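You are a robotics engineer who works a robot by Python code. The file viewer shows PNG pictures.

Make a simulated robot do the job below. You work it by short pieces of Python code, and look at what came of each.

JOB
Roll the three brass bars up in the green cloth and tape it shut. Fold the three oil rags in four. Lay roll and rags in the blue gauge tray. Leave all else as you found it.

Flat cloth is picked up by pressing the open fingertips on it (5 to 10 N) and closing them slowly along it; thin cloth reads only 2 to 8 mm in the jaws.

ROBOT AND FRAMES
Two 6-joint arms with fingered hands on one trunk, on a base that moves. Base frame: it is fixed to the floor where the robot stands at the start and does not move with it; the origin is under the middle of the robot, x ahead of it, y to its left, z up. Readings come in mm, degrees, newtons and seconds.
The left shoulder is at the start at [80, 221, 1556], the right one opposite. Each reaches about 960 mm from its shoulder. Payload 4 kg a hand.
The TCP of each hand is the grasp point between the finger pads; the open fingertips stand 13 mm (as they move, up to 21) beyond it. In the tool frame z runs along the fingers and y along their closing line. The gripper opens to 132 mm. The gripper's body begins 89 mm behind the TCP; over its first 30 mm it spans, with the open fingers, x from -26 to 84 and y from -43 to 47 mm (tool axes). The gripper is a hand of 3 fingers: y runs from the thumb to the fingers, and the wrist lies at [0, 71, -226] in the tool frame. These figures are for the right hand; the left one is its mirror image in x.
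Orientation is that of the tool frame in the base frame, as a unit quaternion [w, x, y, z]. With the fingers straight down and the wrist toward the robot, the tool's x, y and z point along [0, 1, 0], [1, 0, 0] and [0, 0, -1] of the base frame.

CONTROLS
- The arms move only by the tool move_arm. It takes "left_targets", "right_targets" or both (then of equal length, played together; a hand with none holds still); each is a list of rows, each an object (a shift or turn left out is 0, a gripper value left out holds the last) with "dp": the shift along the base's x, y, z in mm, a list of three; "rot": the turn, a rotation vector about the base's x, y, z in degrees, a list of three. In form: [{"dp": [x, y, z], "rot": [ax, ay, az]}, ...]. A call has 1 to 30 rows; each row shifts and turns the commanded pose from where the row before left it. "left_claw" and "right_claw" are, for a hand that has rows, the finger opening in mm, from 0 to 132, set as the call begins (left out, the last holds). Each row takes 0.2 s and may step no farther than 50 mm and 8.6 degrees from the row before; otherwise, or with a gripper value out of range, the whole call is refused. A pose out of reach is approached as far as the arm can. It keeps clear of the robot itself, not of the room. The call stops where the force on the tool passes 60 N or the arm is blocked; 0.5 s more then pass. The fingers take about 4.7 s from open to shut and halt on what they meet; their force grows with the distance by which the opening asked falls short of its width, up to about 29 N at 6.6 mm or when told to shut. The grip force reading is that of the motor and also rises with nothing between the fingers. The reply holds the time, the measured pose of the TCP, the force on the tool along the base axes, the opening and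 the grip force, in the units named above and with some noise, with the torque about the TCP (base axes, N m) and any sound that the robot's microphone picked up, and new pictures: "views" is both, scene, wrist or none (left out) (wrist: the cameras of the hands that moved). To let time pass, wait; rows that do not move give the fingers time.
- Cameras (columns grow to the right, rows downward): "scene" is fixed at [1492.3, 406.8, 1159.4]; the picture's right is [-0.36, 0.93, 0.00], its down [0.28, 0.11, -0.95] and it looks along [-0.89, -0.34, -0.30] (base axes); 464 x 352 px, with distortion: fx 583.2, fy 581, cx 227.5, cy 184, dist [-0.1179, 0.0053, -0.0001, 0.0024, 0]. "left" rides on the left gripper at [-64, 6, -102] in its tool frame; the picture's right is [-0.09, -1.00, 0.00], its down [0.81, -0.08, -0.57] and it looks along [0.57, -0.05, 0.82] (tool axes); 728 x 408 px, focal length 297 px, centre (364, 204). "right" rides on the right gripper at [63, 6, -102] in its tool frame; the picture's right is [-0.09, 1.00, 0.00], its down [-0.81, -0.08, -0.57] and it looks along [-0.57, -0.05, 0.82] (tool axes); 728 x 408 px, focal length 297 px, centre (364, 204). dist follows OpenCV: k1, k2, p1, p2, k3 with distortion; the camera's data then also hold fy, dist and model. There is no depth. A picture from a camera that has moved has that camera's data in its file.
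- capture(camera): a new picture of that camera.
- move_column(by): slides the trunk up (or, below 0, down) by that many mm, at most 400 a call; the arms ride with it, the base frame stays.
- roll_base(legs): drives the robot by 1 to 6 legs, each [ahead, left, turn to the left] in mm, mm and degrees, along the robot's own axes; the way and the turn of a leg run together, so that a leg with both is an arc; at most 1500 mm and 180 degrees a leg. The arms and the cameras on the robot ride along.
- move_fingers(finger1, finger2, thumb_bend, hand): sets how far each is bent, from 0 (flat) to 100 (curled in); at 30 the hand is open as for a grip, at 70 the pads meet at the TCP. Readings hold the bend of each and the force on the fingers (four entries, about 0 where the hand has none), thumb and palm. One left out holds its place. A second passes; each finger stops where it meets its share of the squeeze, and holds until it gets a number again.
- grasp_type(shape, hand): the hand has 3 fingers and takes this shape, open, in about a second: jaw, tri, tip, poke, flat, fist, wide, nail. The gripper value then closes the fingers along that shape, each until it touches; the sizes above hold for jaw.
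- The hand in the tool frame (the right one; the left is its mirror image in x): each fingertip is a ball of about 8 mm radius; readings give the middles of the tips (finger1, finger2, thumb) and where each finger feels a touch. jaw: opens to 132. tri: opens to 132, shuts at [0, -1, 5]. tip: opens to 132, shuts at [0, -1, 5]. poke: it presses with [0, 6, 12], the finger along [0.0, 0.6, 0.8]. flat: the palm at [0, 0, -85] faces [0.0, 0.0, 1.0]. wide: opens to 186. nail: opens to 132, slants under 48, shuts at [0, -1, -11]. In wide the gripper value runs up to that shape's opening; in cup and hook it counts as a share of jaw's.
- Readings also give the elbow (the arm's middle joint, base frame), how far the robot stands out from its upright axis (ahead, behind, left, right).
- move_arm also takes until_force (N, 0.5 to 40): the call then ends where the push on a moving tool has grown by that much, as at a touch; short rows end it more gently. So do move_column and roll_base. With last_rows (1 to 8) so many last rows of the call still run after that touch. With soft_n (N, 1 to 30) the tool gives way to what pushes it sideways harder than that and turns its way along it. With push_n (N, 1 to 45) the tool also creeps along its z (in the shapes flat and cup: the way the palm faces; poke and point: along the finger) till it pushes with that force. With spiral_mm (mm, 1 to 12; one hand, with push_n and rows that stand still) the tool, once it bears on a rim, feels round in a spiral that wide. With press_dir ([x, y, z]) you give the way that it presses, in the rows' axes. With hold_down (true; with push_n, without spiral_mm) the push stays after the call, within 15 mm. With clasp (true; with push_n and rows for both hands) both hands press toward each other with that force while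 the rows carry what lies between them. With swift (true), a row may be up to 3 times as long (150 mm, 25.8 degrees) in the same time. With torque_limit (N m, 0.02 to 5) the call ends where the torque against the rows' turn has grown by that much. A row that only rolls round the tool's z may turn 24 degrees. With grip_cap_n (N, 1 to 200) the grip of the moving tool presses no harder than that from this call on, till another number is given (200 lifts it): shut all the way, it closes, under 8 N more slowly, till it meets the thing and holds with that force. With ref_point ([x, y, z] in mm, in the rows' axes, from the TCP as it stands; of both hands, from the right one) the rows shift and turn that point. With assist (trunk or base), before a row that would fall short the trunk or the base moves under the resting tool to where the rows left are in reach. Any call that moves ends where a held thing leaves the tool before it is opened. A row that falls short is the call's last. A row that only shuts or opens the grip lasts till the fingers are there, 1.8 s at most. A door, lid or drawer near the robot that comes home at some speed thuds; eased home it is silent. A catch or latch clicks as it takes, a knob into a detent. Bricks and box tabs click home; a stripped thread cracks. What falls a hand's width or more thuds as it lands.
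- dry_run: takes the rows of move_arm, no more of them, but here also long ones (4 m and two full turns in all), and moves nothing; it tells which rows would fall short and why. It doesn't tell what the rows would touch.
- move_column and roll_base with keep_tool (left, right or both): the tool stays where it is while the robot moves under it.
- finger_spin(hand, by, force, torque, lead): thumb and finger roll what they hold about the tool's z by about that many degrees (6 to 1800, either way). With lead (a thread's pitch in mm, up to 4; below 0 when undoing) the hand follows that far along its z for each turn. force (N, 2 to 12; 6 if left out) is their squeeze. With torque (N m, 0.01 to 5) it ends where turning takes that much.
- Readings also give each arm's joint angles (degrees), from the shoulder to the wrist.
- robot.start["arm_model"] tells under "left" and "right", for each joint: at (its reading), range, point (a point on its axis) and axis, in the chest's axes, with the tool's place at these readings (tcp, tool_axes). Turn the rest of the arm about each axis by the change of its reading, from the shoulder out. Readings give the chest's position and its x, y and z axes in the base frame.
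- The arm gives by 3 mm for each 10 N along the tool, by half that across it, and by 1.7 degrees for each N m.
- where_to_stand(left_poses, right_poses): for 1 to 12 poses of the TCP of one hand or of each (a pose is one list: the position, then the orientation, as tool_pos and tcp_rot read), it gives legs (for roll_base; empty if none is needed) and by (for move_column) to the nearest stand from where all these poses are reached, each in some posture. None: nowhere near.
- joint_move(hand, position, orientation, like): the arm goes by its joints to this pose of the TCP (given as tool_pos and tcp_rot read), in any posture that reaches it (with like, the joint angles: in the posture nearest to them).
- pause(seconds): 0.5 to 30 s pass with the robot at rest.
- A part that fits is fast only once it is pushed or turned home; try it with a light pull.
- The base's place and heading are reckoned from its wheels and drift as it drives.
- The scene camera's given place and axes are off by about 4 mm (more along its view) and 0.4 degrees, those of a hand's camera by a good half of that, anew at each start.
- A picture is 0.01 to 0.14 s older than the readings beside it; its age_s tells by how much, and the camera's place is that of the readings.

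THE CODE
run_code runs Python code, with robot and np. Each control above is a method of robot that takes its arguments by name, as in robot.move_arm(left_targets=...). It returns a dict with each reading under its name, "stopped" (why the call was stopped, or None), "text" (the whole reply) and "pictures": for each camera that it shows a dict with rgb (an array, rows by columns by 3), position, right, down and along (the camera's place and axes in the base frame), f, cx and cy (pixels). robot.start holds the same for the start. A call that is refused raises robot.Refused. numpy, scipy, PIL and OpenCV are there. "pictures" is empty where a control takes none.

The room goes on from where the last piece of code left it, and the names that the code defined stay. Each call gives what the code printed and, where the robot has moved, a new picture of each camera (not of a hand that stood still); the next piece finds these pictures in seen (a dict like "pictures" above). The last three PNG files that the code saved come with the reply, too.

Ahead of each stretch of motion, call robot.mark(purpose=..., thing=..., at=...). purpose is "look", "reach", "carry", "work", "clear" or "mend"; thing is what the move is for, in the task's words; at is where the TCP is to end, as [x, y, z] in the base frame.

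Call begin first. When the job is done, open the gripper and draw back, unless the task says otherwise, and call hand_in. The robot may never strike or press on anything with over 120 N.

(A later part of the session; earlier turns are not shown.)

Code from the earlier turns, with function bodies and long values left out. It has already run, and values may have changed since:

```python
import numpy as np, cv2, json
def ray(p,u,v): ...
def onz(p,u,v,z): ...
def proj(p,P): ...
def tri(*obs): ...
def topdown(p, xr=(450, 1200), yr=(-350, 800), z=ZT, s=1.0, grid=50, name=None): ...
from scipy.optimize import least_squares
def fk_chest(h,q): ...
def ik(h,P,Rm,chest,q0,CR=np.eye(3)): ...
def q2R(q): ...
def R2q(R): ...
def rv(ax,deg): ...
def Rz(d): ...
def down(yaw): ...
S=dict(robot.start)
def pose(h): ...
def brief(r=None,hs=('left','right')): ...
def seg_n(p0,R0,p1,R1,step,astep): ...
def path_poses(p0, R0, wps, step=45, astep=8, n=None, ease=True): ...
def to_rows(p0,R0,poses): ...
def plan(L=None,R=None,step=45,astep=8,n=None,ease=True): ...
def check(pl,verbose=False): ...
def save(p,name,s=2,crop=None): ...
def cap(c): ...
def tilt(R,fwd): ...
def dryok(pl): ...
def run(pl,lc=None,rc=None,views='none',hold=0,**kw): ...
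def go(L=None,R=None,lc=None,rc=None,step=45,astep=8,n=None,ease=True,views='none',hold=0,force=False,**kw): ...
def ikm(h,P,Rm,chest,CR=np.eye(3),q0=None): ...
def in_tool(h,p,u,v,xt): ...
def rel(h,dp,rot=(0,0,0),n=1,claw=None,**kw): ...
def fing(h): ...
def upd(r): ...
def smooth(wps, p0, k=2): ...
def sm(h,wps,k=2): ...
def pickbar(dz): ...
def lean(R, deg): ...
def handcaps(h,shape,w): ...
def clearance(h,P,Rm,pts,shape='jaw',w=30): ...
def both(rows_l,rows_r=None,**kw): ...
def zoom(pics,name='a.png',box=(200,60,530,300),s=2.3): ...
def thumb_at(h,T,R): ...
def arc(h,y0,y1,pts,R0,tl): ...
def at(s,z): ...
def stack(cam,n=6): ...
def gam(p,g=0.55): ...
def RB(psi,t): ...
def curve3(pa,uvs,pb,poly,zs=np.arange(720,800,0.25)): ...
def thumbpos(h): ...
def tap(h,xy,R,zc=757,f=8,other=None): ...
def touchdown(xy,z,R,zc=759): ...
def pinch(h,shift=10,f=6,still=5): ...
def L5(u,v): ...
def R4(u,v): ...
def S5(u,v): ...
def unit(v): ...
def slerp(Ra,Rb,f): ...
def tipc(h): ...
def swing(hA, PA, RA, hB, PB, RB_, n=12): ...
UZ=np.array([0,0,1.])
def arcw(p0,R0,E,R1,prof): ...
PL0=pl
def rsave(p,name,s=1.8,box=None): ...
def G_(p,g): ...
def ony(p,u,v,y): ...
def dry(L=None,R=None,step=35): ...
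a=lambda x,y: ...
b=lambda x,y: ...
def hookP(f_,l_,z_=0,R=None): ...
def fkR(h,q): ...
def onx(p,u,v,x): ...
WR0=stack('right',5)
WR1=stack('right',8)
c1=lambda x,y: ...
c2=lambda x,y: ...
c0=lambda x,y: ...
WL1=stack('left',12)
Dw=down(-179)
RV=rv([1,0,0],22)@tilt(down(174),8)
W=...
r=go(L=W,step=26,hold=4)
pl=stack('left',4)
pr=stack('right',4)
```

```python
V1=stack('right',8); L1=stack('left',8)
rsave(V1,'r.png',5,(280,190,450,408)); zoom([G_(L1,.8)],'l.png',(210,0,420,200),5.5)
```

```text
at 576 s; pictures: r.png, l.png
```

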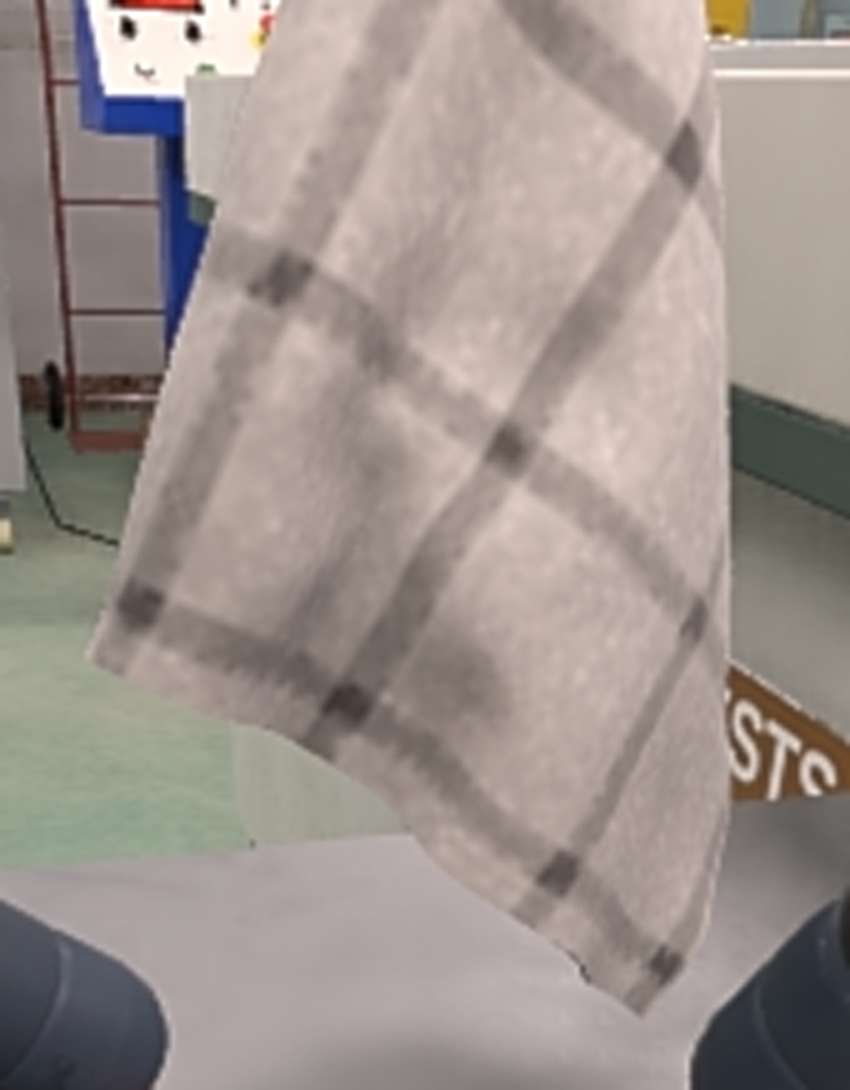

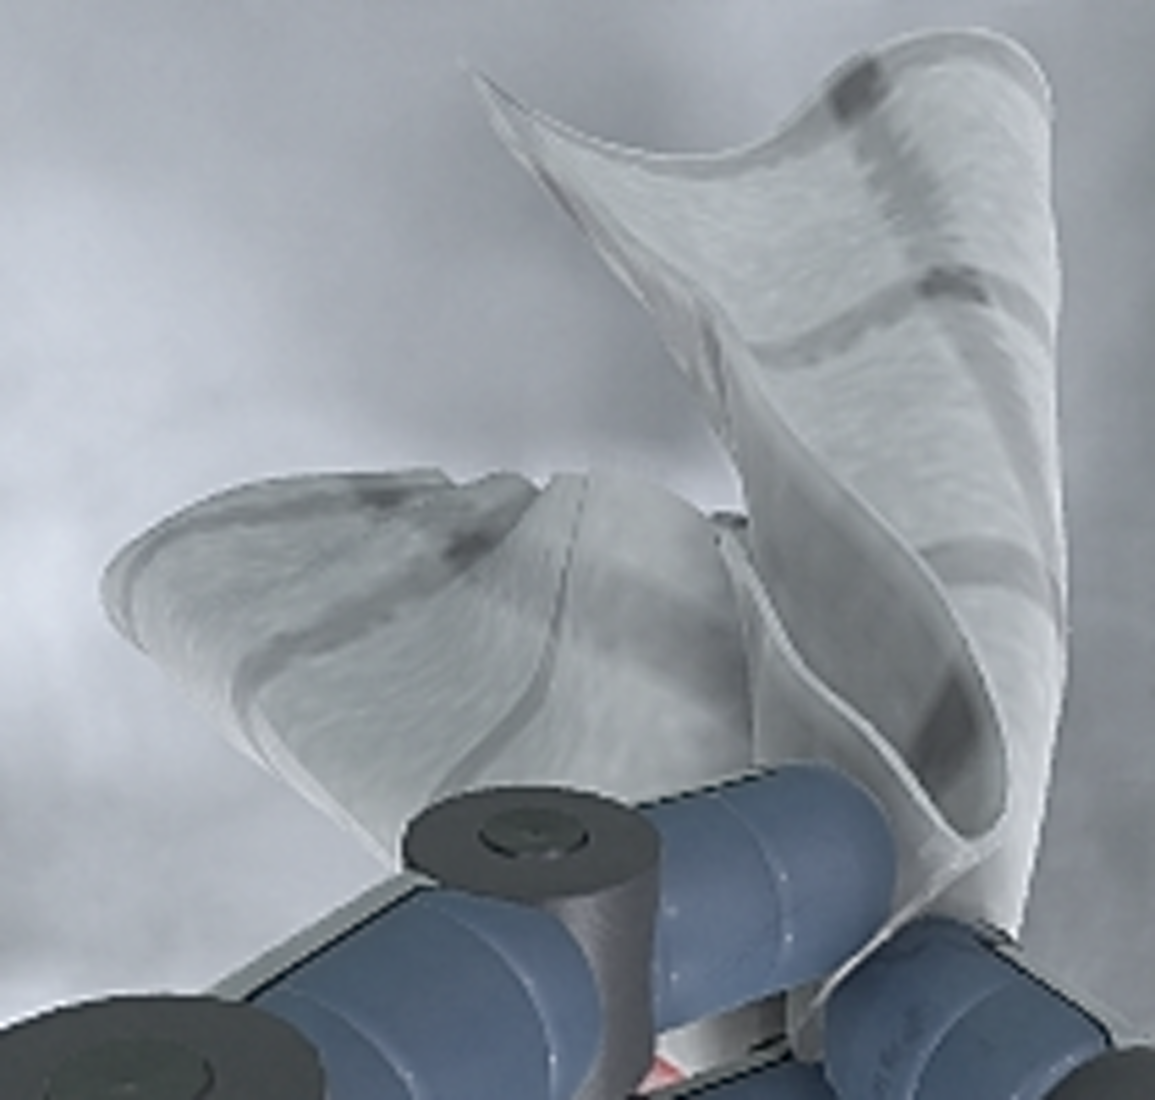

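```python
o,d=ray(L1,210+462/5.5-.4,62/5.5-.4); tc=tipc('left')
for s_ in range(220,320,15): P=o+d*s_; print(s_,P.round(),round(np.linalg.norm(P-tc)))
print('W3',tri((V1,450-640/5-.5,408-1015/5-.5),(L1,210+730/5.5,518/5.5)))
print('fold',tri((V1,450-90/5-.5,408-657/5-.5),(L1,210+103/5.5,590/5.5)))
ch=np.array(S['chest position']); q0=np.array(S['left_joint angles'])
for P in [(850,660,1005),(880,680,1005)]:
  for yw in (-72,-50):
    for t in (20,26,32):
        q,e=ik('left',np.array(P,float),tilt(down(yw),t),ch,q0); print(P,yw,t,q.round(),round(e,1))
```

```text
220 [828. 695. 897.] 130
235 [829. 694. 882.] 144
250 [830. 693. 868.] 157
265 [831. 691. 853.] 171
280 [832. 690. 838.] 185
295 [832. 689. 823.] 199
310 [833. 688. 808.] 214
W3 (array([903.9, 605.8, 733.6]), [2.1, 2.1])
fold (array([781. , 601.8, 824.6]), [0.8, 0.8])
(850, 660, 1005) -72 20 [ -22.   45.    0.   85.  -51. -112.  -79.] 116.7
(850, 660, 1005) -72 26 [ -23.   41.    0.   92.  -52. -112.  -76.] 98.7
(850, 660, 1005) -72 32 [ -24.   39.    0.   97.  -53. -112.  -73.] 79.5
(850, 660, 1005) -50 20 [ -20.   89.    0.    2.  -27. -112.  -33.] 110.0
(850, 660, 1005) -50 26 [ -20.   41.    0.   87.  -40. -112.  -51.] 155.0
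(850, 660, 1005) -50 32 [ -21.   37.    0.   95.  -41. -112.  -48.] 134.3
(880, 680, 1005) -72 20 [ -19.   51.    0.   76.  -49. -112.  -78.] 98.0
(880, 680, 1005) -72 26 [ -20.   46.    0.   85.  -50. -112.  -76.] 81.7
(880, 680, 1005) -72 32 [ -21.   43.    0.   91.  -51. -112.  -73.] 63.6
(880, 680, 1005) -50 20 [ -18.   90.    0.    2.  -27. -112.  -35.] 86.5
(880, 680, 1005) -50 26 [ -17.   50.    0.   73.  -38. -112.  -50.] 137.2
(880, 680, 1005) -50 32 [ -19.   42.    0.   87.  -40. -112.  -49.] 118.6
at 576 s; pictures: none, as the robot has not moved
```

```python
ch=np.array(S['chest position']); q0=np.array(S['right_joint angles'],float)
RL2=Rz(25)@tilt(down(-172),14)
print(ik('left',np.array([865,640,1025.]),RL2,ch,np.array(S['left_joint angles']))[0].round())
def flipR(az,t): return Rz(az)@tilt(down(-90),t)
for az in (-10,0,15):
  for t in (90,100):
    for P in ([760,660,860.],[840,665,862.]):
        out=[]
        for s0 in ([-40,0,0,110,-140,-20,-140],[-40,0,0,110,-140,20,-140],[-40,0,0,110,-100,30,-170],[-40,0,0,110,-160,-30,-120]):
            q,e=ik('right',np.array(P),flipR(az,t),ch,s0)
            if e<1: out.append(tuple(q.round().astype(int).tolist()))
        print(az,t,P,set(out))
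```

```text
[ -26.   49.    0.   92.  -44. -100. -145.]
-10 90 [760, 660, 860.0] set()
-10 90 [840, 665, 862.0] set()
-10 100 [760, 660, 860.0] set()
-10 100 [840, 665, 862.0] {(-36, 8, 0, 86, -124, -7, -153)}
0 90 [760, 660, 860.0] set()
0 90 [840, 665, 862.0] {(-31, 5, 0, 96, -141, 14, -128)}
0 100 [760, 660, 860.0] set()
0 100 [840, 665, 862.0] set()
15 90 [760, 660, 860.0] {(-27, -7, 0, 108, -111, 30, -156)}
15 90 [840, 665, 862.0] {(-23, 5, 0, 96, -107, 34, -160)}
15 100 [760, 660, 860.0] set()
15 100 [840, 665, 862.0] set()
at 576 s; pictures: none, as the robot has not moved
```

```python
def wristpath(h,q0,q1,Ps,fs=None):
    ch=np.array(S['chest position']); CR=np.array(S['chest axes']).T; out=[]; x=np.array(q0,float)[[0,1,3]]; Q=[]
    p0,R0=pose(h); pf,Rf,_=fk_chest(h,np.array(q0,float)); dP=p0-(ch+CR@pf); dR=R0@(CR@Rf).T
    for i,P in enumerate(Ps):
        f_=(i+1)/len(Ps) if fs is None else fs[i]
        w=np.array(q0,float)[4:]+(np.array(q1,float)[4:]-np.array(q0,float)[4:])*f_
        g=lambda x: ch+CR@fk_chest(h,np.r_[x[0],x[1],0,x[2],w])[0]+dP-P
        x=least_squares(g,x).x; q=np.r_[x[0],x[1],0,x[2],w]; Q.append(q)
        out.append((np.array(P,float),dR@CR@fk_chest(h,q)[1]))
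    return out,np.array(Q)
def bez(pts,n):
    t=np.linspace(0,1,n+1)[1:]; t=t*t*(3-2*t)*0.5+t*0.5; P=[np.array(p,float)[None]*np.ones((n,1)) for p in pts]
    while len(P)>1: P=[a*(1-t[:,None])+b*t[:,None] for a,b in zip(P,P[1:])]
    return P[0],t
Pp=np.array([752,632,866.]); Rp=flipR(18,88)
q1,e=ik('right',Pp,Rp,ch,[-27,-7,0,108,-111,30,-156]); print(q1.round(),e)
n=20; Ps,t=bez([pose('right')[0],(740,470,850),(725,580,860),Pp],n)
WRp,Q=wristpath('right',S['right_joint angles'],q1,Ps,t); print(Q[::2].round())
RL2=Rz(45)@tilt(down(-172),14); PL2=np.array([870,640,1025.]); print(ik('left',PL2,RL2,ch,np.array(S['left_joint angles'])))
WLp=path_poses(*pose('left'),[(PL2,RL2)],45,8,n,True)
rows=to_rows(*pose('right'),WRp); print(len(WLp),max(np.linalg.norm(r_['rot']) for r_ in rows))
print(dryok({'left':WLp,'right':WRp}))
print([ (p+R@[0,71,-226]).round().tolist() for p,R in WRp[::3]])
```

```text
[ -21.   -9.    0.  113. -110.   40. -154.] 9.120123407100107e-13
[[   2.   14.    0.  116.   10.  -78. -163.]
 [  -3.    7.    0.  123.    1.  -69. -163.]
 [ -11.    0.    0.  127.  -11.  -57. -162.]
 [ -19.   -6.    0.  128.  -25.  -43. -161.]
 [ -26.  -11.    0.  126.  -40.  -29. -160.]
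 [ -29.  -14.    0.  122.  -56.  -13. -158.]
 [ -29.  -15.    0.  118.  -71.    1. -157.]
 [ -26.  -14.    0.  115.  -85.   15. -156.]
 [ -24.  -12.    0.  114.  -97.   27. -155.]
 [ -22.  -10.    0.  114. -106.   36. -155.]]
(array([ -27.4,   53.9,    0. ,   80.2,  -56. , -107.4, -130.2]), np.float64(6.716853838806831e-13))
20 9.836554571890707
True
[[679.0, 365.0, 1042.0], [613.0, 422.0, 1018.0], [554.0, 480.0, 973.0], [515.0, 512.0, 915.0], [509.0, 514.0, 869.0], [529.0, 503.0, 856.0], [553.0, 495.0, 868.0]]
at 576 s; pictures: scene
```

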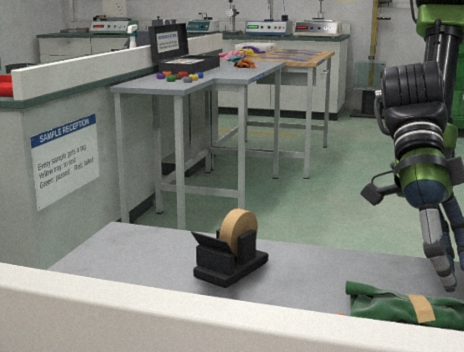

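```python
n=24; Ps,t=bez([pose('right')[0],(740,470,850),(725,580,860),Pp],n)
WRp,Q=wristpath('right',S['right_joint angles'],q1,Ps,t)
WLp=path_poses(*pose('left'),[(PL2,RL2)],45,8,n,True)
rows=to_rows(*pose('right'),WRp); m=max(np.linalg.norm(r_['rot']) for r_ in rows); print(m)
robot.mark(purpose='reach',thing='white oil rag (free corner)',at=Pp.tolist())
if m<8.55 and dryok({'left':WLp,'right':WRp}):
    r=run({'left':WLp,'right':WRp},rc=32,hold=3); brief(r)
    pl=stack('left',2); pr=stack('right',2)
    L1=stack('left',4); V1=stack('right',4); save(L1,'l.png',1.5); save(V1,'r.png',1.8)
```

```text
8.199895581840023
  >> ['left_mean force: [0.26, 0.91, -0.35]', 'right_mean force: [0.61, -3.31, 0.39]']
t 581.5 stopped: None base [183.7, 600.1, -0.2] chest [184.5, 600.4, 1204.2]
  left [ 870.4  640.8 1025.8] z [0.17, 0.17, -0.97] y [-0.58, -0.78, -0.24] F [0.2, 1.0, -0.3] w 0.0 g 29.5 q [-28, 54, 0, 81, -57, -108, -131]
  right [751.9 632.2 866.3] z [0.95, 0.31, -0.03] y [0.31, -0.95, -0.01] F [0.6, -3.4, 0.6] w 31.5 g 0.1 q [-21, -9, 0, 114, -110, 40, -154]
at 582 s; pictures: scene, right, left, l.png, r.png
```

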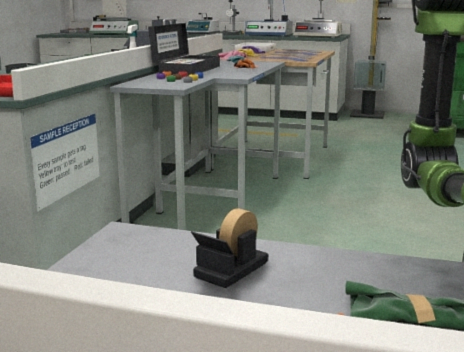

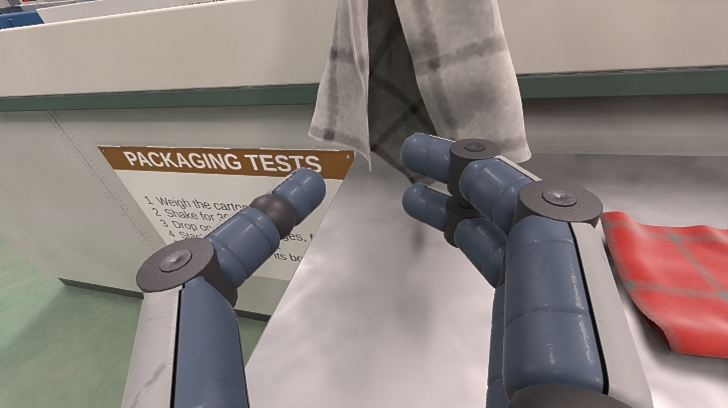

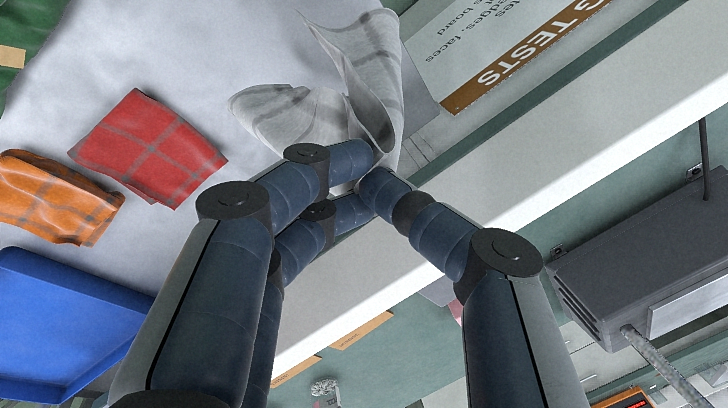

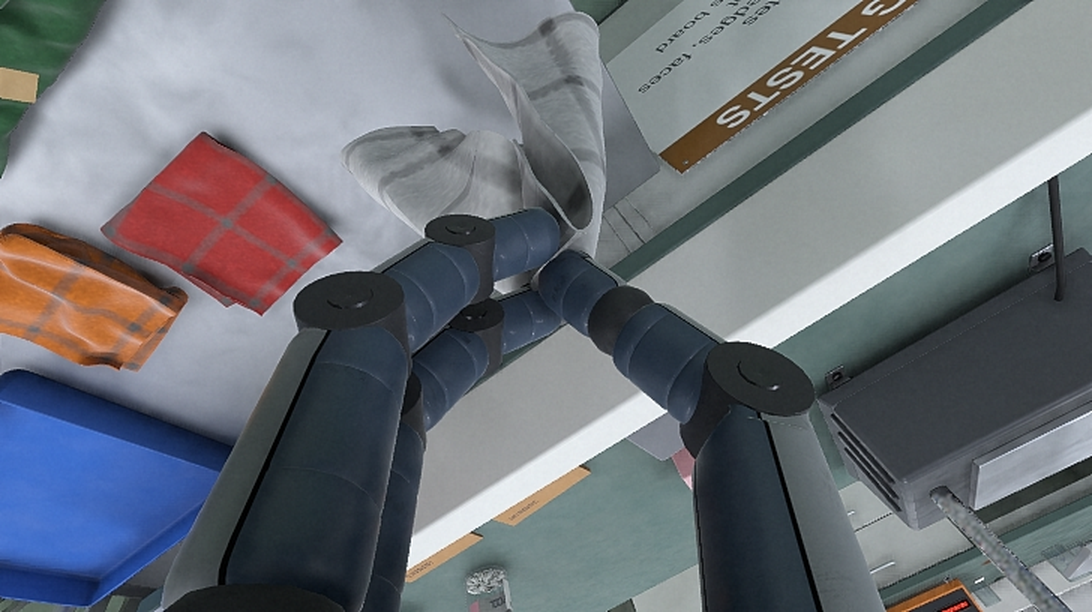

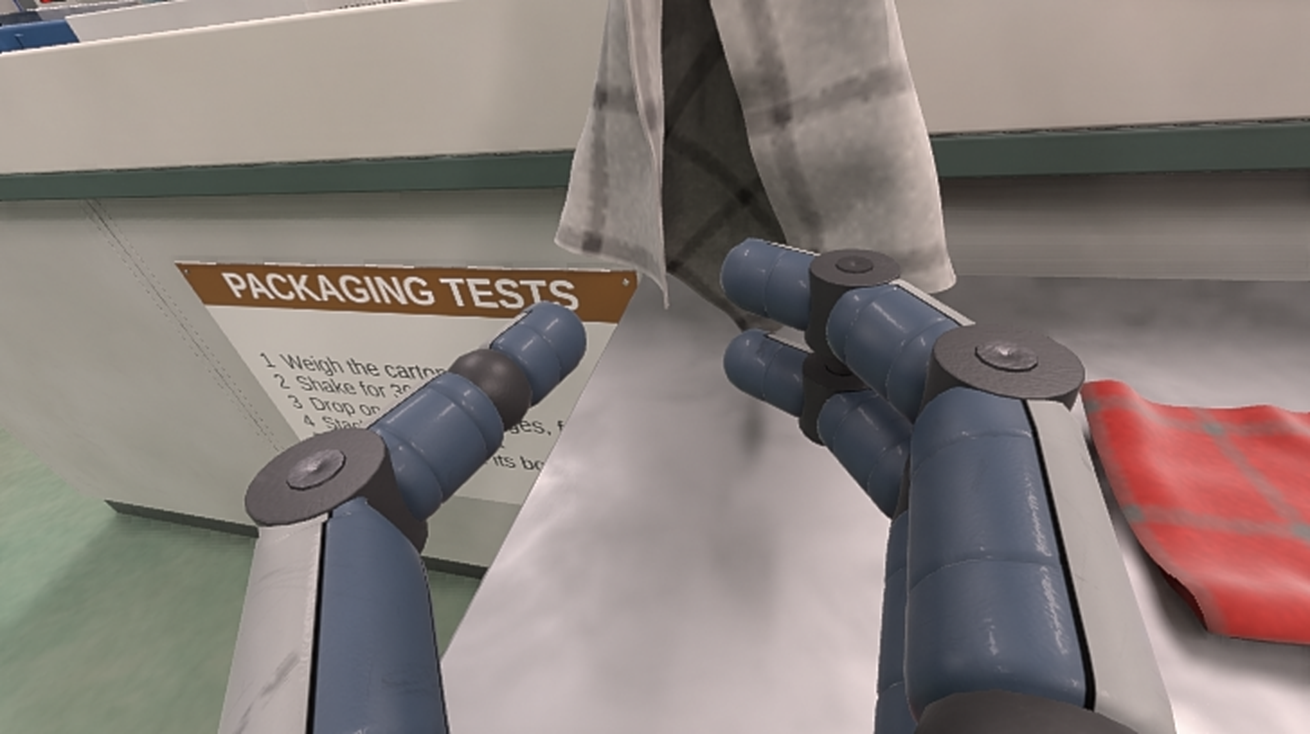

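```python
L1=stack('left',8); V1=stack('right',8)
zoom([L1],'l.png',(280,0,420,130),8); zoom([V1],'r.png',(290,0,430,190),6)
```

```text
at 582 s; pictures: l.png, r.png
```

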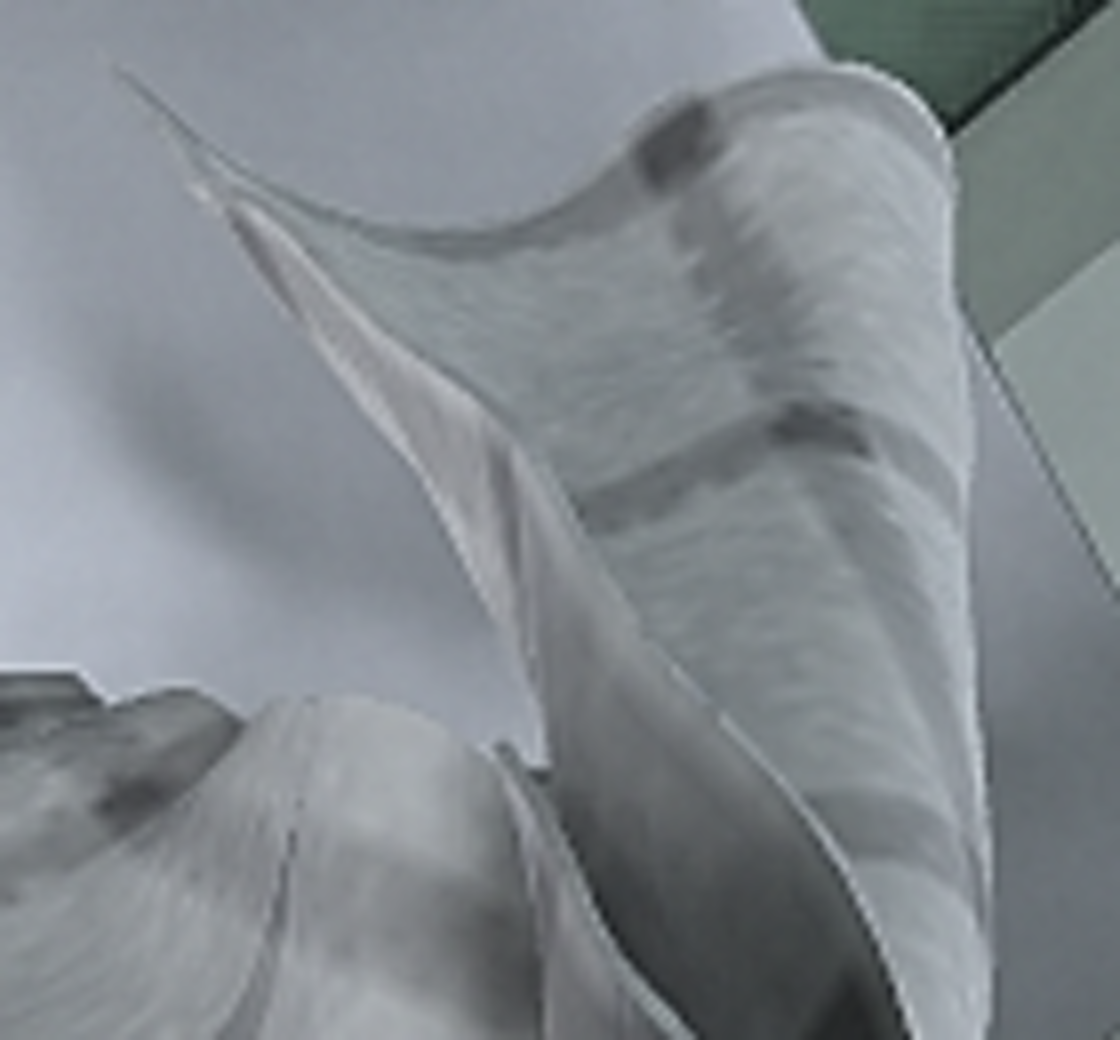

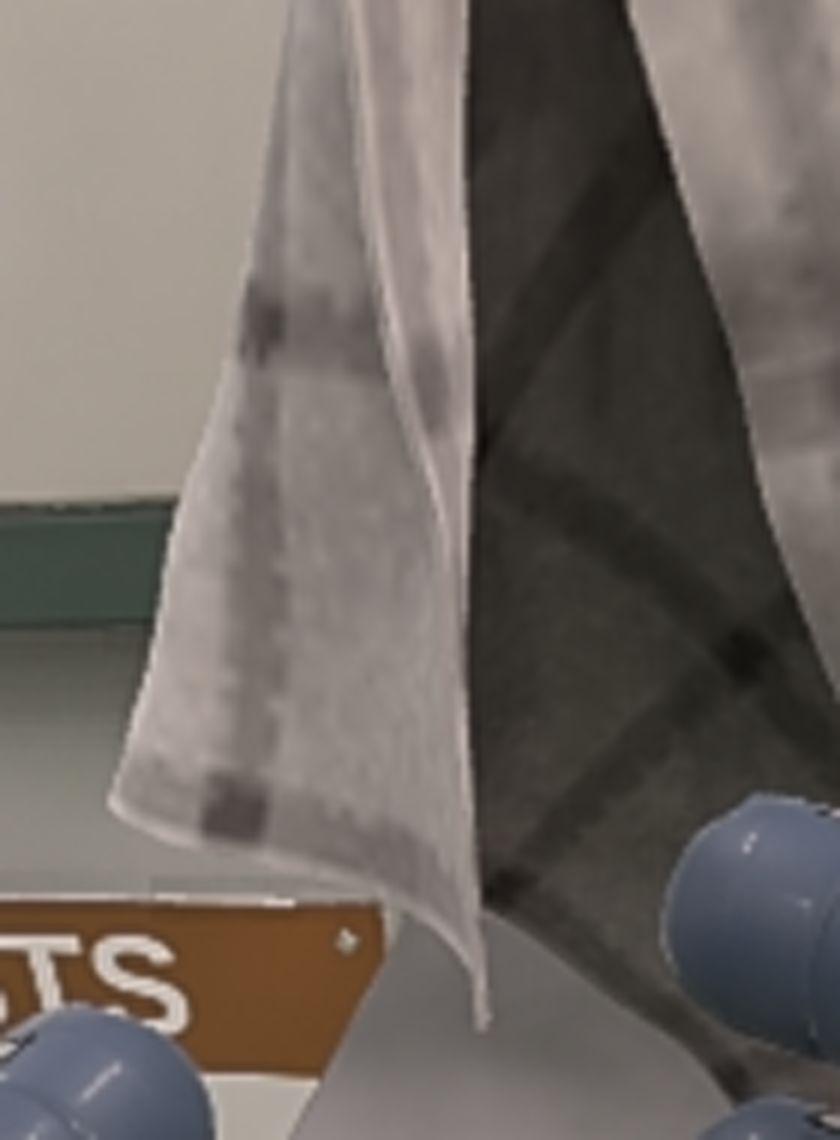

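```python
a=lambda x,y:(L1,280+x/8-.45,y/8-.45); b=lambda x,y:(V1,290+x/6-.4,y/6-.4)
W2,e=tri(a(112,65),b(483,1030)); print('W2',W2,e)
d01,e=tri(a(675,145),b(235,810)); print('d01',d01,e)
d11,e=tri(a(818,430),b(262,320)); print('d11',d11,e)
d10,e=tri(a(505,490),b(430,385)); print('d10',d10,e)
le=[a(*q)[1:] for q in [(112,65),(200,150),(300,205),(400,235),(500,225),(580,185),(640,125)]]
re=[b(*q)[1:] for q in [(483,1030),(478,980),(440,925),(385,892),(300,865),(235,848)]]
for uv in le[1:6]:
    best=min([tri((L1,*uv),(V1,*(np.array(p_)*(1-f_)+np.array(q_)*f_))) for p_,q_ in zip(re,re[1:]) for f_ in np.linspace(0,1,15)],key=lambda t:sum(t[1])); print('low edge',best)
```

```text
W2 [826.3 655.3 828.3] [0.7, 0.7]
d01 [861.7 700.  837.5] [0.9, 0.9]
d11 [875.1 691.3 894.4] [1.1, 1.1]
d10 [864.2 666.  889.2] [2.1, 2.1]
low edge (array([836.8, 658.6, 827.2]), [1.1, 1.1])
low edge (array([848.3, 663.7, 817.4]), [0.2, 0.2])
low edge (array([855.4, 670.8, 824.7]), [0.0, 0.0])
low edge (array([860.2, 680.3, 827. ]), [0.1, 0.1])
low edge (array([861.5, 689.5, 828.7]), [0.2, 0.2])
at 582 s; pictures: none, as the robot has not moved
```

```python
Rg=flipR(19,90); tipT=np.array([851.5,662.5,840.]); Pg=tipT-Rg[:,2]*4.5
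robot.mark(purpose='reach',thing='white oil rag (free corner)',at=Pg.tolist())
r=go(R=[(Pg-Rg[:,2]*45+UZ*3,Rg),(Pg,Rg)],step=20,hold=2); brief(r,['right'])
L1=stack('left',3); V1=stack('right',3)
zoom([L1],'l.png',(220,0,420,160),5.5); zoom([V1],'r.png',(250,70,480,300),4.5)
```

```text
>> ['left_mean force: [0.27, 0.94, -0.41]', 'right_mean force: [0.81, -3.1, 0.75]']
t 584.0 stopped: None base [183.7, 600.1, -0.2] chest [184.9, 600.6, 1204.2]
  right [847.2 661.1 839.6] z [0.95, 0.33, -0.0] y [0.33, -0.95, 0.01] F [0.7, -3.2, 0.9] w 31.5 g 0.0 q [-20, 6, 0, 92, -99, 40, -168]
at 584 s; pictures: scene, right, l.png, r.png
```

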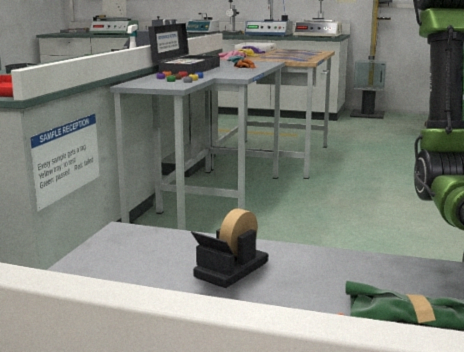

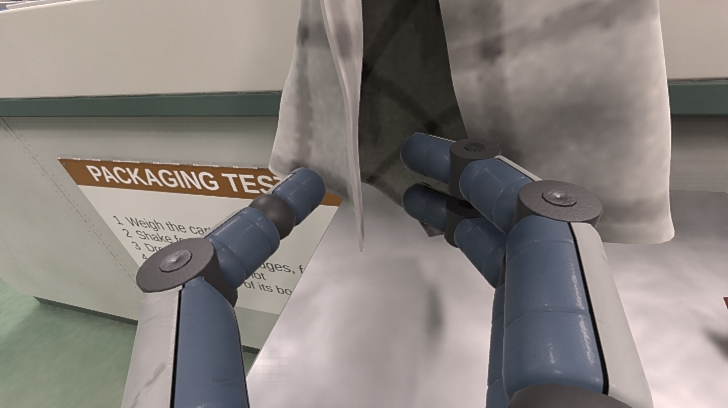

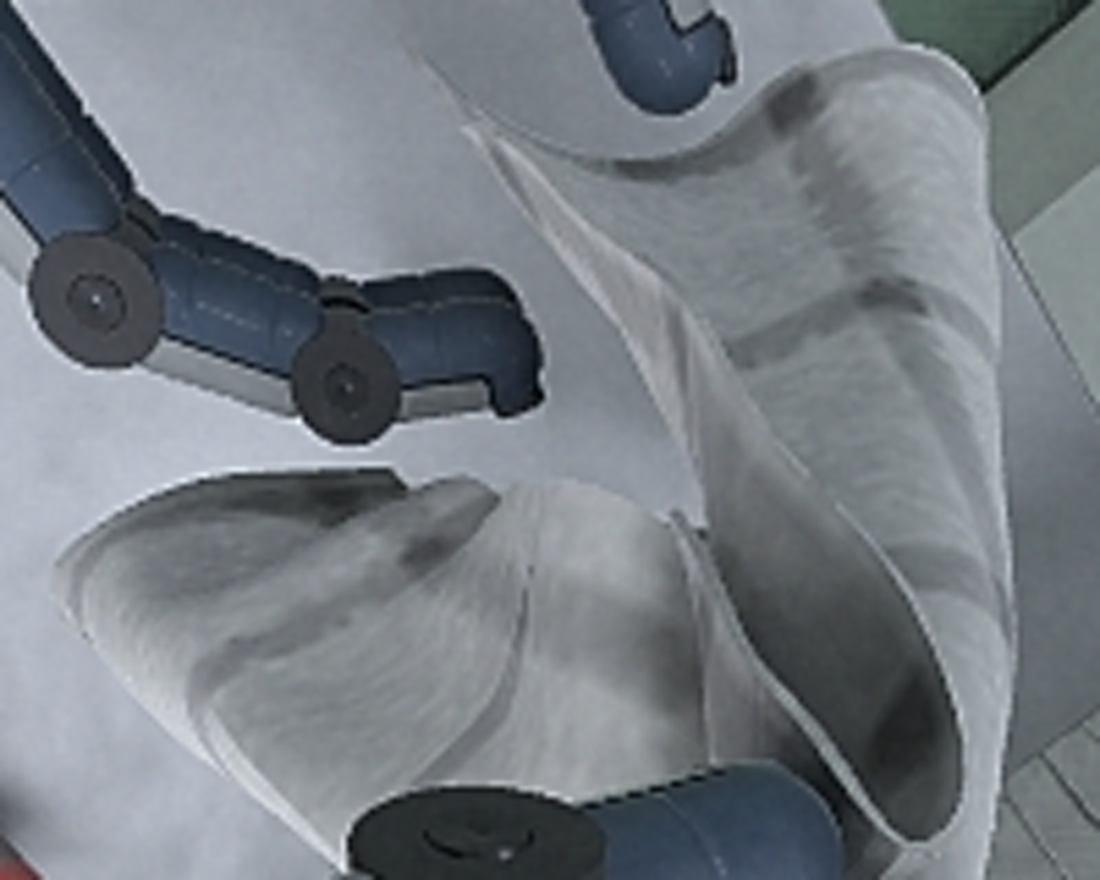

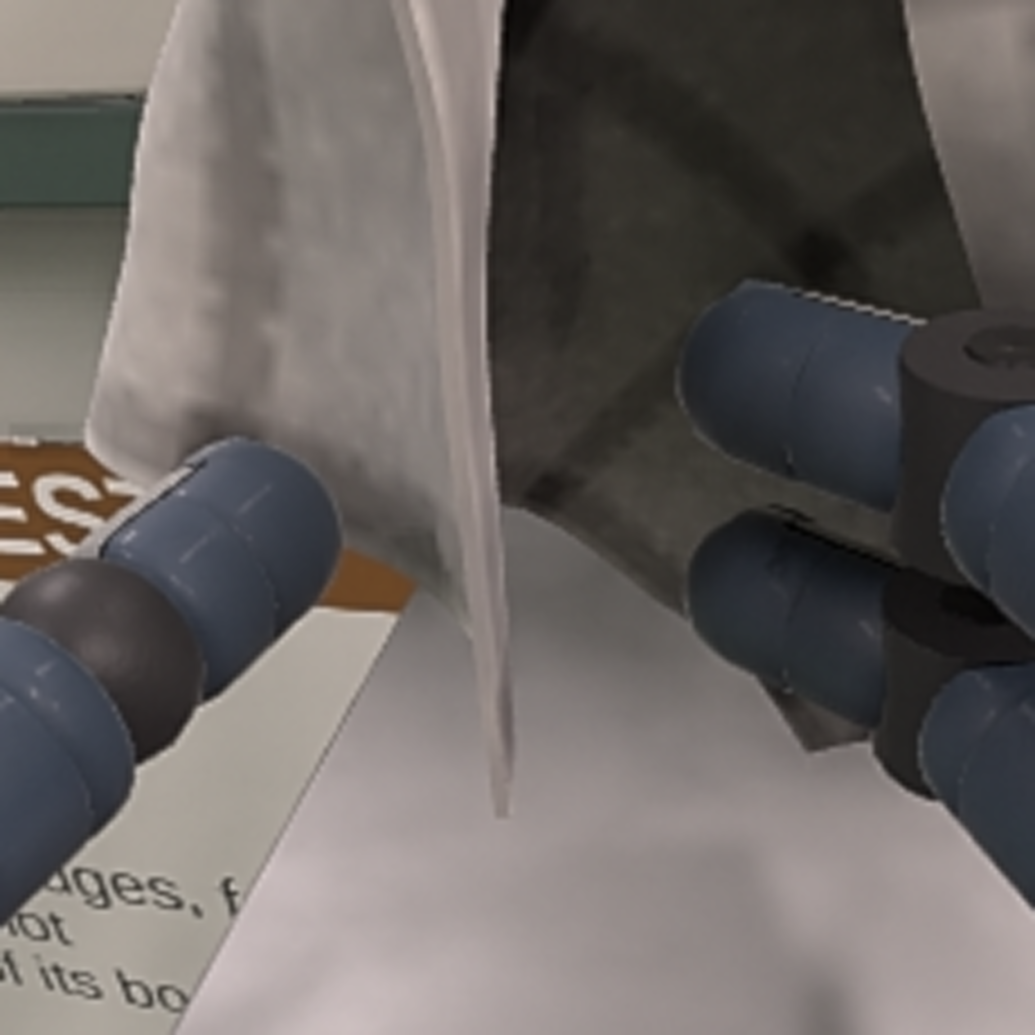

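```python
robot.mark(purpose='work',thing='white oil rag (pinch the free corner)',at=Pg.tolist())
r=rel('right',[0,0,0],n=7,claw=0); brief(r); fing('right')
V1=stack('right',3); zoom([V1],'r.png',(250,70,480,300),4.5)
ch=np.array(S['chest position'])
RU=tilt(down(180),14); PU=np.array([850,585,1035.]); qU,e=ikm('right',PU,RU,ch,q0=[-17,45,0,105,-20,-95,-145]); print(qU.round(),e)
print(dry(L=[(np.array([935,690,950.]),tilt(down(-155),12)),(np.array([965,700,868.]),tilt(down(-175),10))]))
```

```text
>> ['left_mean force: [0.24, 0.97, -0.65]', 'right_mean force: [0.7, -3.09, 1.11]']
t 587.1 stopped: None base [183.7, 600.1, -0.2] chest [185.0, 600.6, 1204.2]
  left [ 870.6  641.  1025.4] z [0.17, 0.17, -0.97] y [-0.58, -0.78, -0.24] F [0.2, 0.9, -1.0] w 0.0 g 28.8 q [-28, 54, 0, 81, -57, -108, -131]
  right [847.1 661.2 839.7] z [0.95, 0.33, -0.0] y [0.33, -0.95, 0.01] F [0.7, -3.2, 1.6] w 0.0 g 29.1 q [-20, 5, 0, 92, -99, 40, -168]
   tips [[12.0, 4.2, 6.7], [-11.8, 3.5, 5.2], [-0.2, -2.2, 3.4]] ff [0.0, 0.0, 0.0, 0.0, 0.0, 0.0] touch None T [-0.06, -0.05, 0.39]
[ -24.   45.    0.  102.  -19.  -96. -167.] 1.7551674962759673e-13
(8, [])
at 588 s; pictures: scene, right, r.png
```

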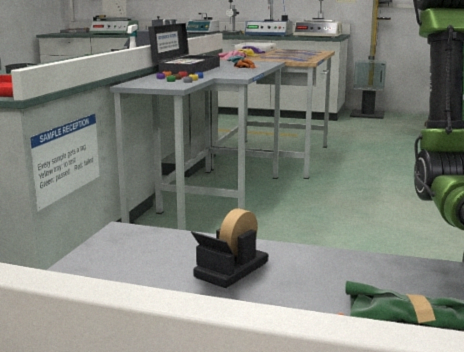

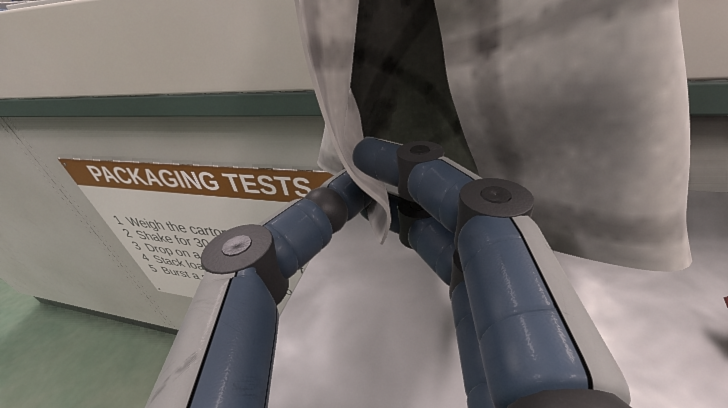

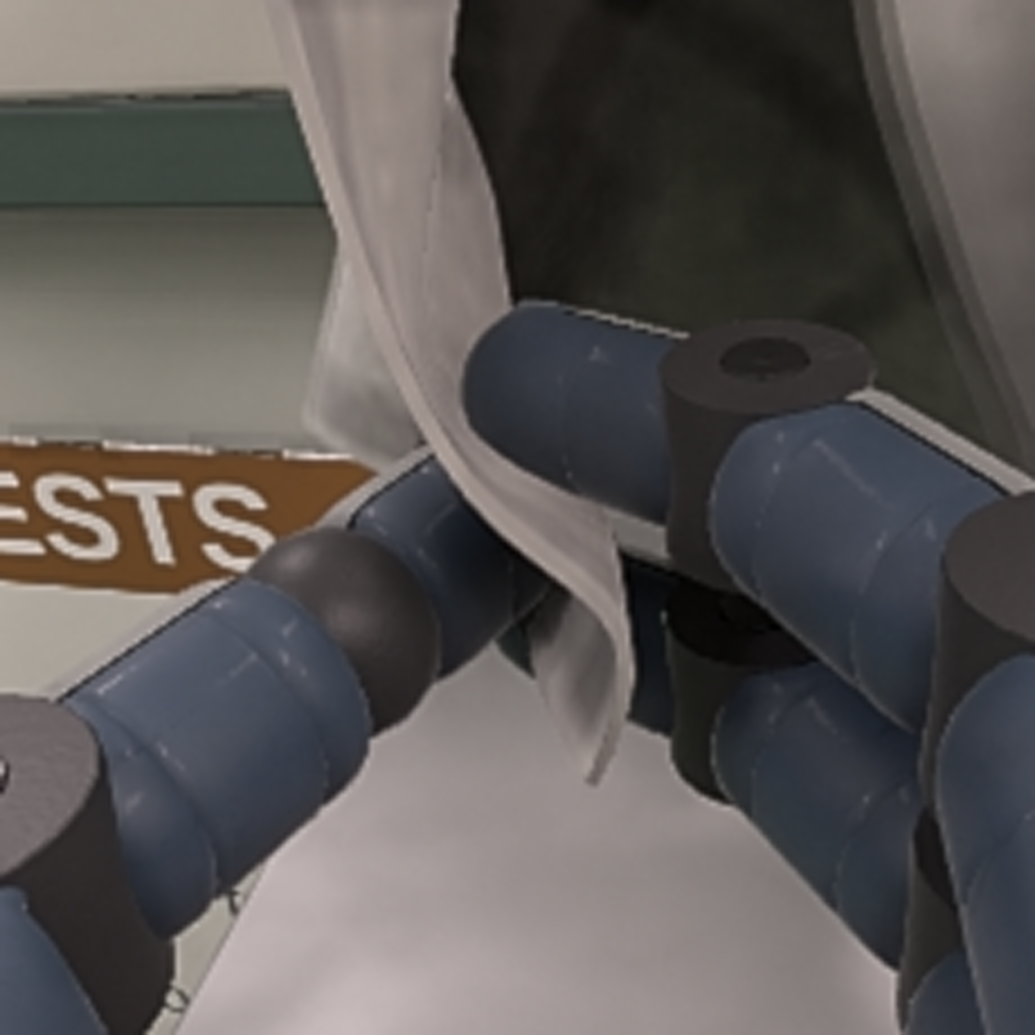

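```python
robot.mark(purpose='clear',thing='white oil rag (let go of the doubled corner)',at=[955,685,885])
r=go(L=[(np.array([930,672,955.]),tilt(down(-150),12)),(np.array([955,685,885.]),tilt(down(-172),12))],step=28)
r=rel('left',[0,0,0],n=4,claw=32); brief(r)
# left: away to the side; right: wrist back upright, then up
RLp=Rz(-55)@tilt(down(-90),70); PLp=np.array([790,745,880.])
print(ikm('left',PLp,RLp,ch,q0=np.array(S['left_joint angles'])))
n=28; Ps,t=bez([pose('right')[0],(835,640,850),(835,600,880),(850,585,960),PU],n)
fs=np.clip(t/0.85,0,1); fs=fs*fs*(3-2*fs)*0.3+fs*0.7
WRp,Q=wristpath('right',S['right_joint angles'],qU,Ps,fs); print(Q[::3].round())
WLp=path_poses(*pose('left'),[(np.array([950,740,935.]),tilt(down(-165),15)),(np.array([880,790,930.]),slerp(tilt(down(-165),15),RLp,.5)),(PLp,RLp)],45,8,n,True)
rows=to_rows(*pose('right'),WRp); m=max(np.linalg.norm(r_['rot']) for r_ in rows); print(m,len(WLp)); print(dryok({'left':WLp,'right':WRp}))
pr=stack('right',2); pl=stack('left',2); save(pr,'r.png',1.5); save(pl,'l.png',1.5)
```

```text
>> ['left_mean force: [0.09, 0.93, 0.06]', 'right_mean force: [0.71, -2.99, 0.85]']
t 593.1 stopped: None base [183.7, 600.1, -0.2] chest [185.0, 601.1, 1204.2]
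  left [954.9 684.5 885.2] z [0.21, -0.01, -0.98] y [-0.97, -0.14, -0.21] F [0.1, 1.0, 0.1] w 32.0 g 0.0 q [-14, 42, 0, 79, -17, -71, -159]
  right [847.1 661.5 839.5] z [0.94, 0.33, -0.0] y [0.33, -0.94, 0.01] F [0.6, -3.0, 0.7] w 0.0 g 29.3 q [-20, 5, 0, 92, -99, 40, -168]
(array([   9.2,   -0.5,    0. ,  118.4,   29.5,  -48.5, -129.9]), np.float64(3.361132946831938e-13))
[[ -20.    5.    0.   92.  -98.   38. -168.]
 [ -23.    3.    0.   94.  -92.   27. -168.]
 [ -28.    3.    0.   96.  -82.   11. -168.]
 [ -33.    4.    0.  100.  -70.   -9. -168.]
 [ -36.   10.    0.  105.  -56.  -33. -168.]
 [ -34.   20.    0.  108.  -42.  -57. -168.]
 [ -29.   31.    0.  107.  -29.  -78. -167.]
 [ -25.   42.    0.  100.  -20.  -94. -167.]
 [ -24.   44.    0.  102.  -19.  -96. -167.]
 [ -24.   45.    0.  104.  -19.  -96. -167.]]
8.257830644286678 28
True
at 594 s; pictures: scene, left, r.png, l.png
```

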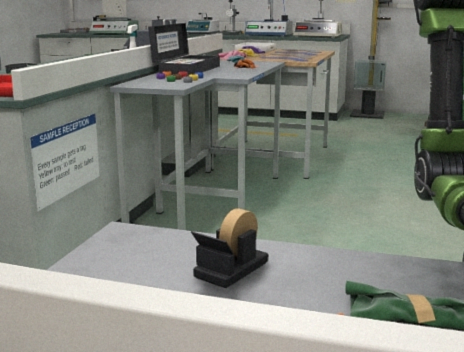

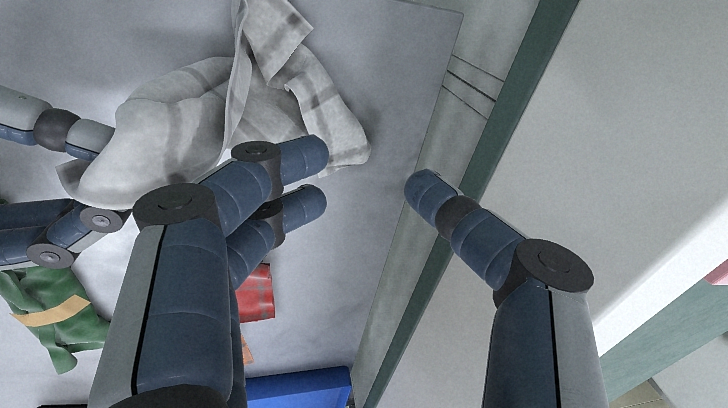

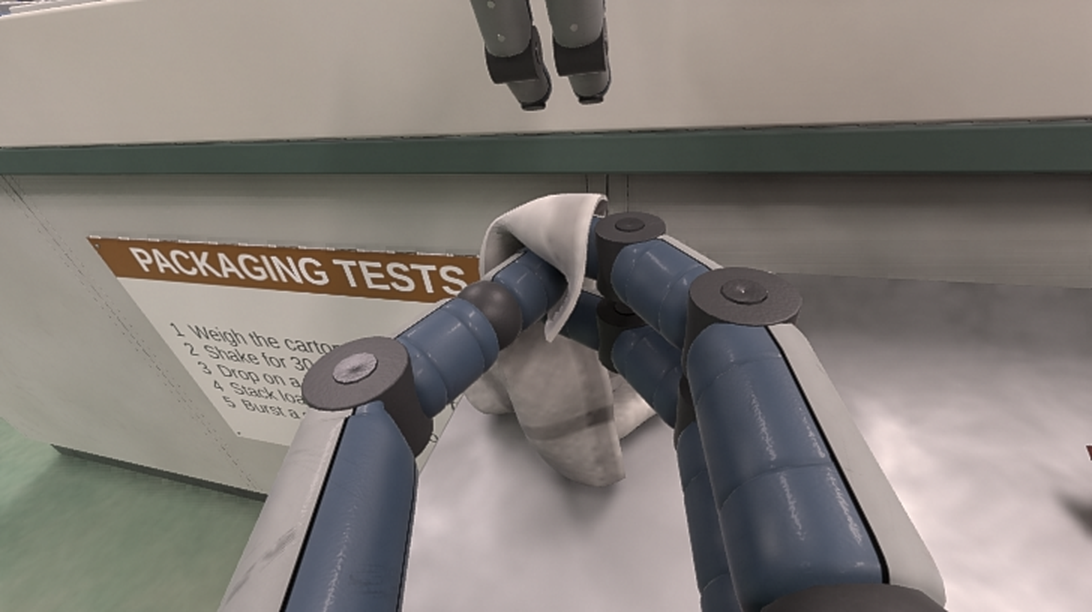

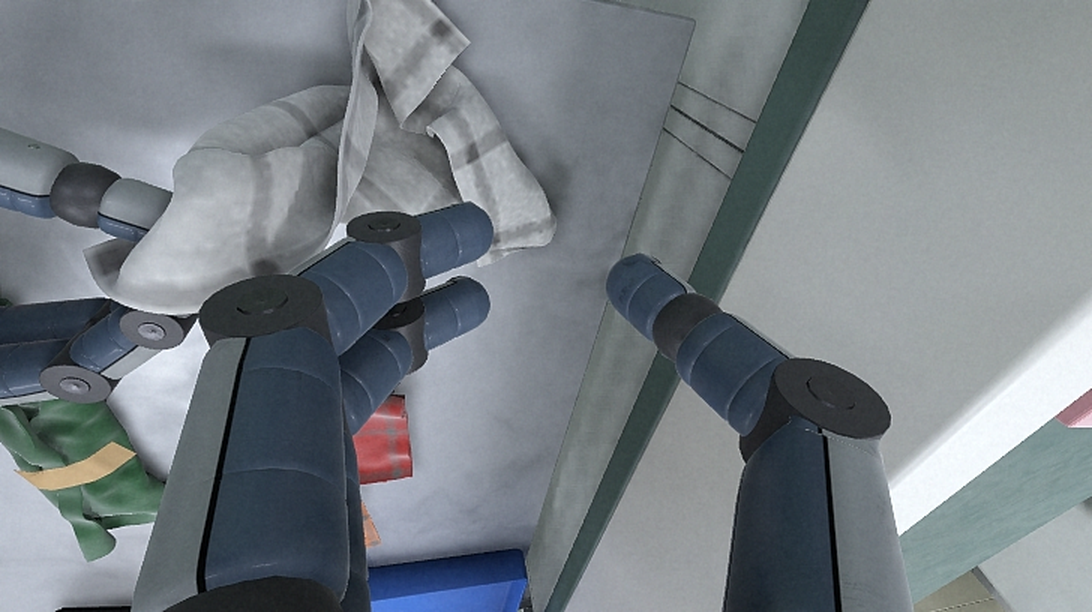

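```python
robot.mark(purpose='work',thing='white oil rag (lift to hang open)',at=PU.tolist())
r=run({'left':WLp,'right':WRp},hold=2); brief(r); fing('right')
pr=stack('right',3); pl=stack('left',3)
V1=stack('right',4); L1=stack('left',4); save(V1,'r.png',1.5); rsave(L1,'l.png')
```

```text
>> ['left_mean force: [-0.02, -1.45, -0.62]', 'right_mean force: [0.13, -0.73, -0.23]']
t 599.8 stopped: None base [183.7, 600.1, -0.2] chest [184.7, 602.0, 1204.2]
  left [789.3 744.9 880.5] z [0.54, -0.77, -0.34] y [-0.82, -0.57, -0.0] F [0.1, -1.4, -0.7] w 32.0 g 0.1 q [9, -1, 0, 119, 30, -49, -130]
  right [ 850.6  586.3 1035.4] z [0.25, 0.0, -0.97] y [-0.97, 0.0, -0.25] F [0.0, -0.7, -0.6] w 0.0 g 28.9 q [-24, 45, 0, 103, -19, -96, -168]
   tips [[11.7, 4.5, 5.1], [-12.0, 2.8, 4.8], [0.1, -0.5, 3.4]] ff [0.1, 0.0, 0.1, 0.0, 0.0, 0.1] touch None T [0.13, -0.04, 0.04]
at 603 s; pictures: scene, right, left, r.png, l.png
```

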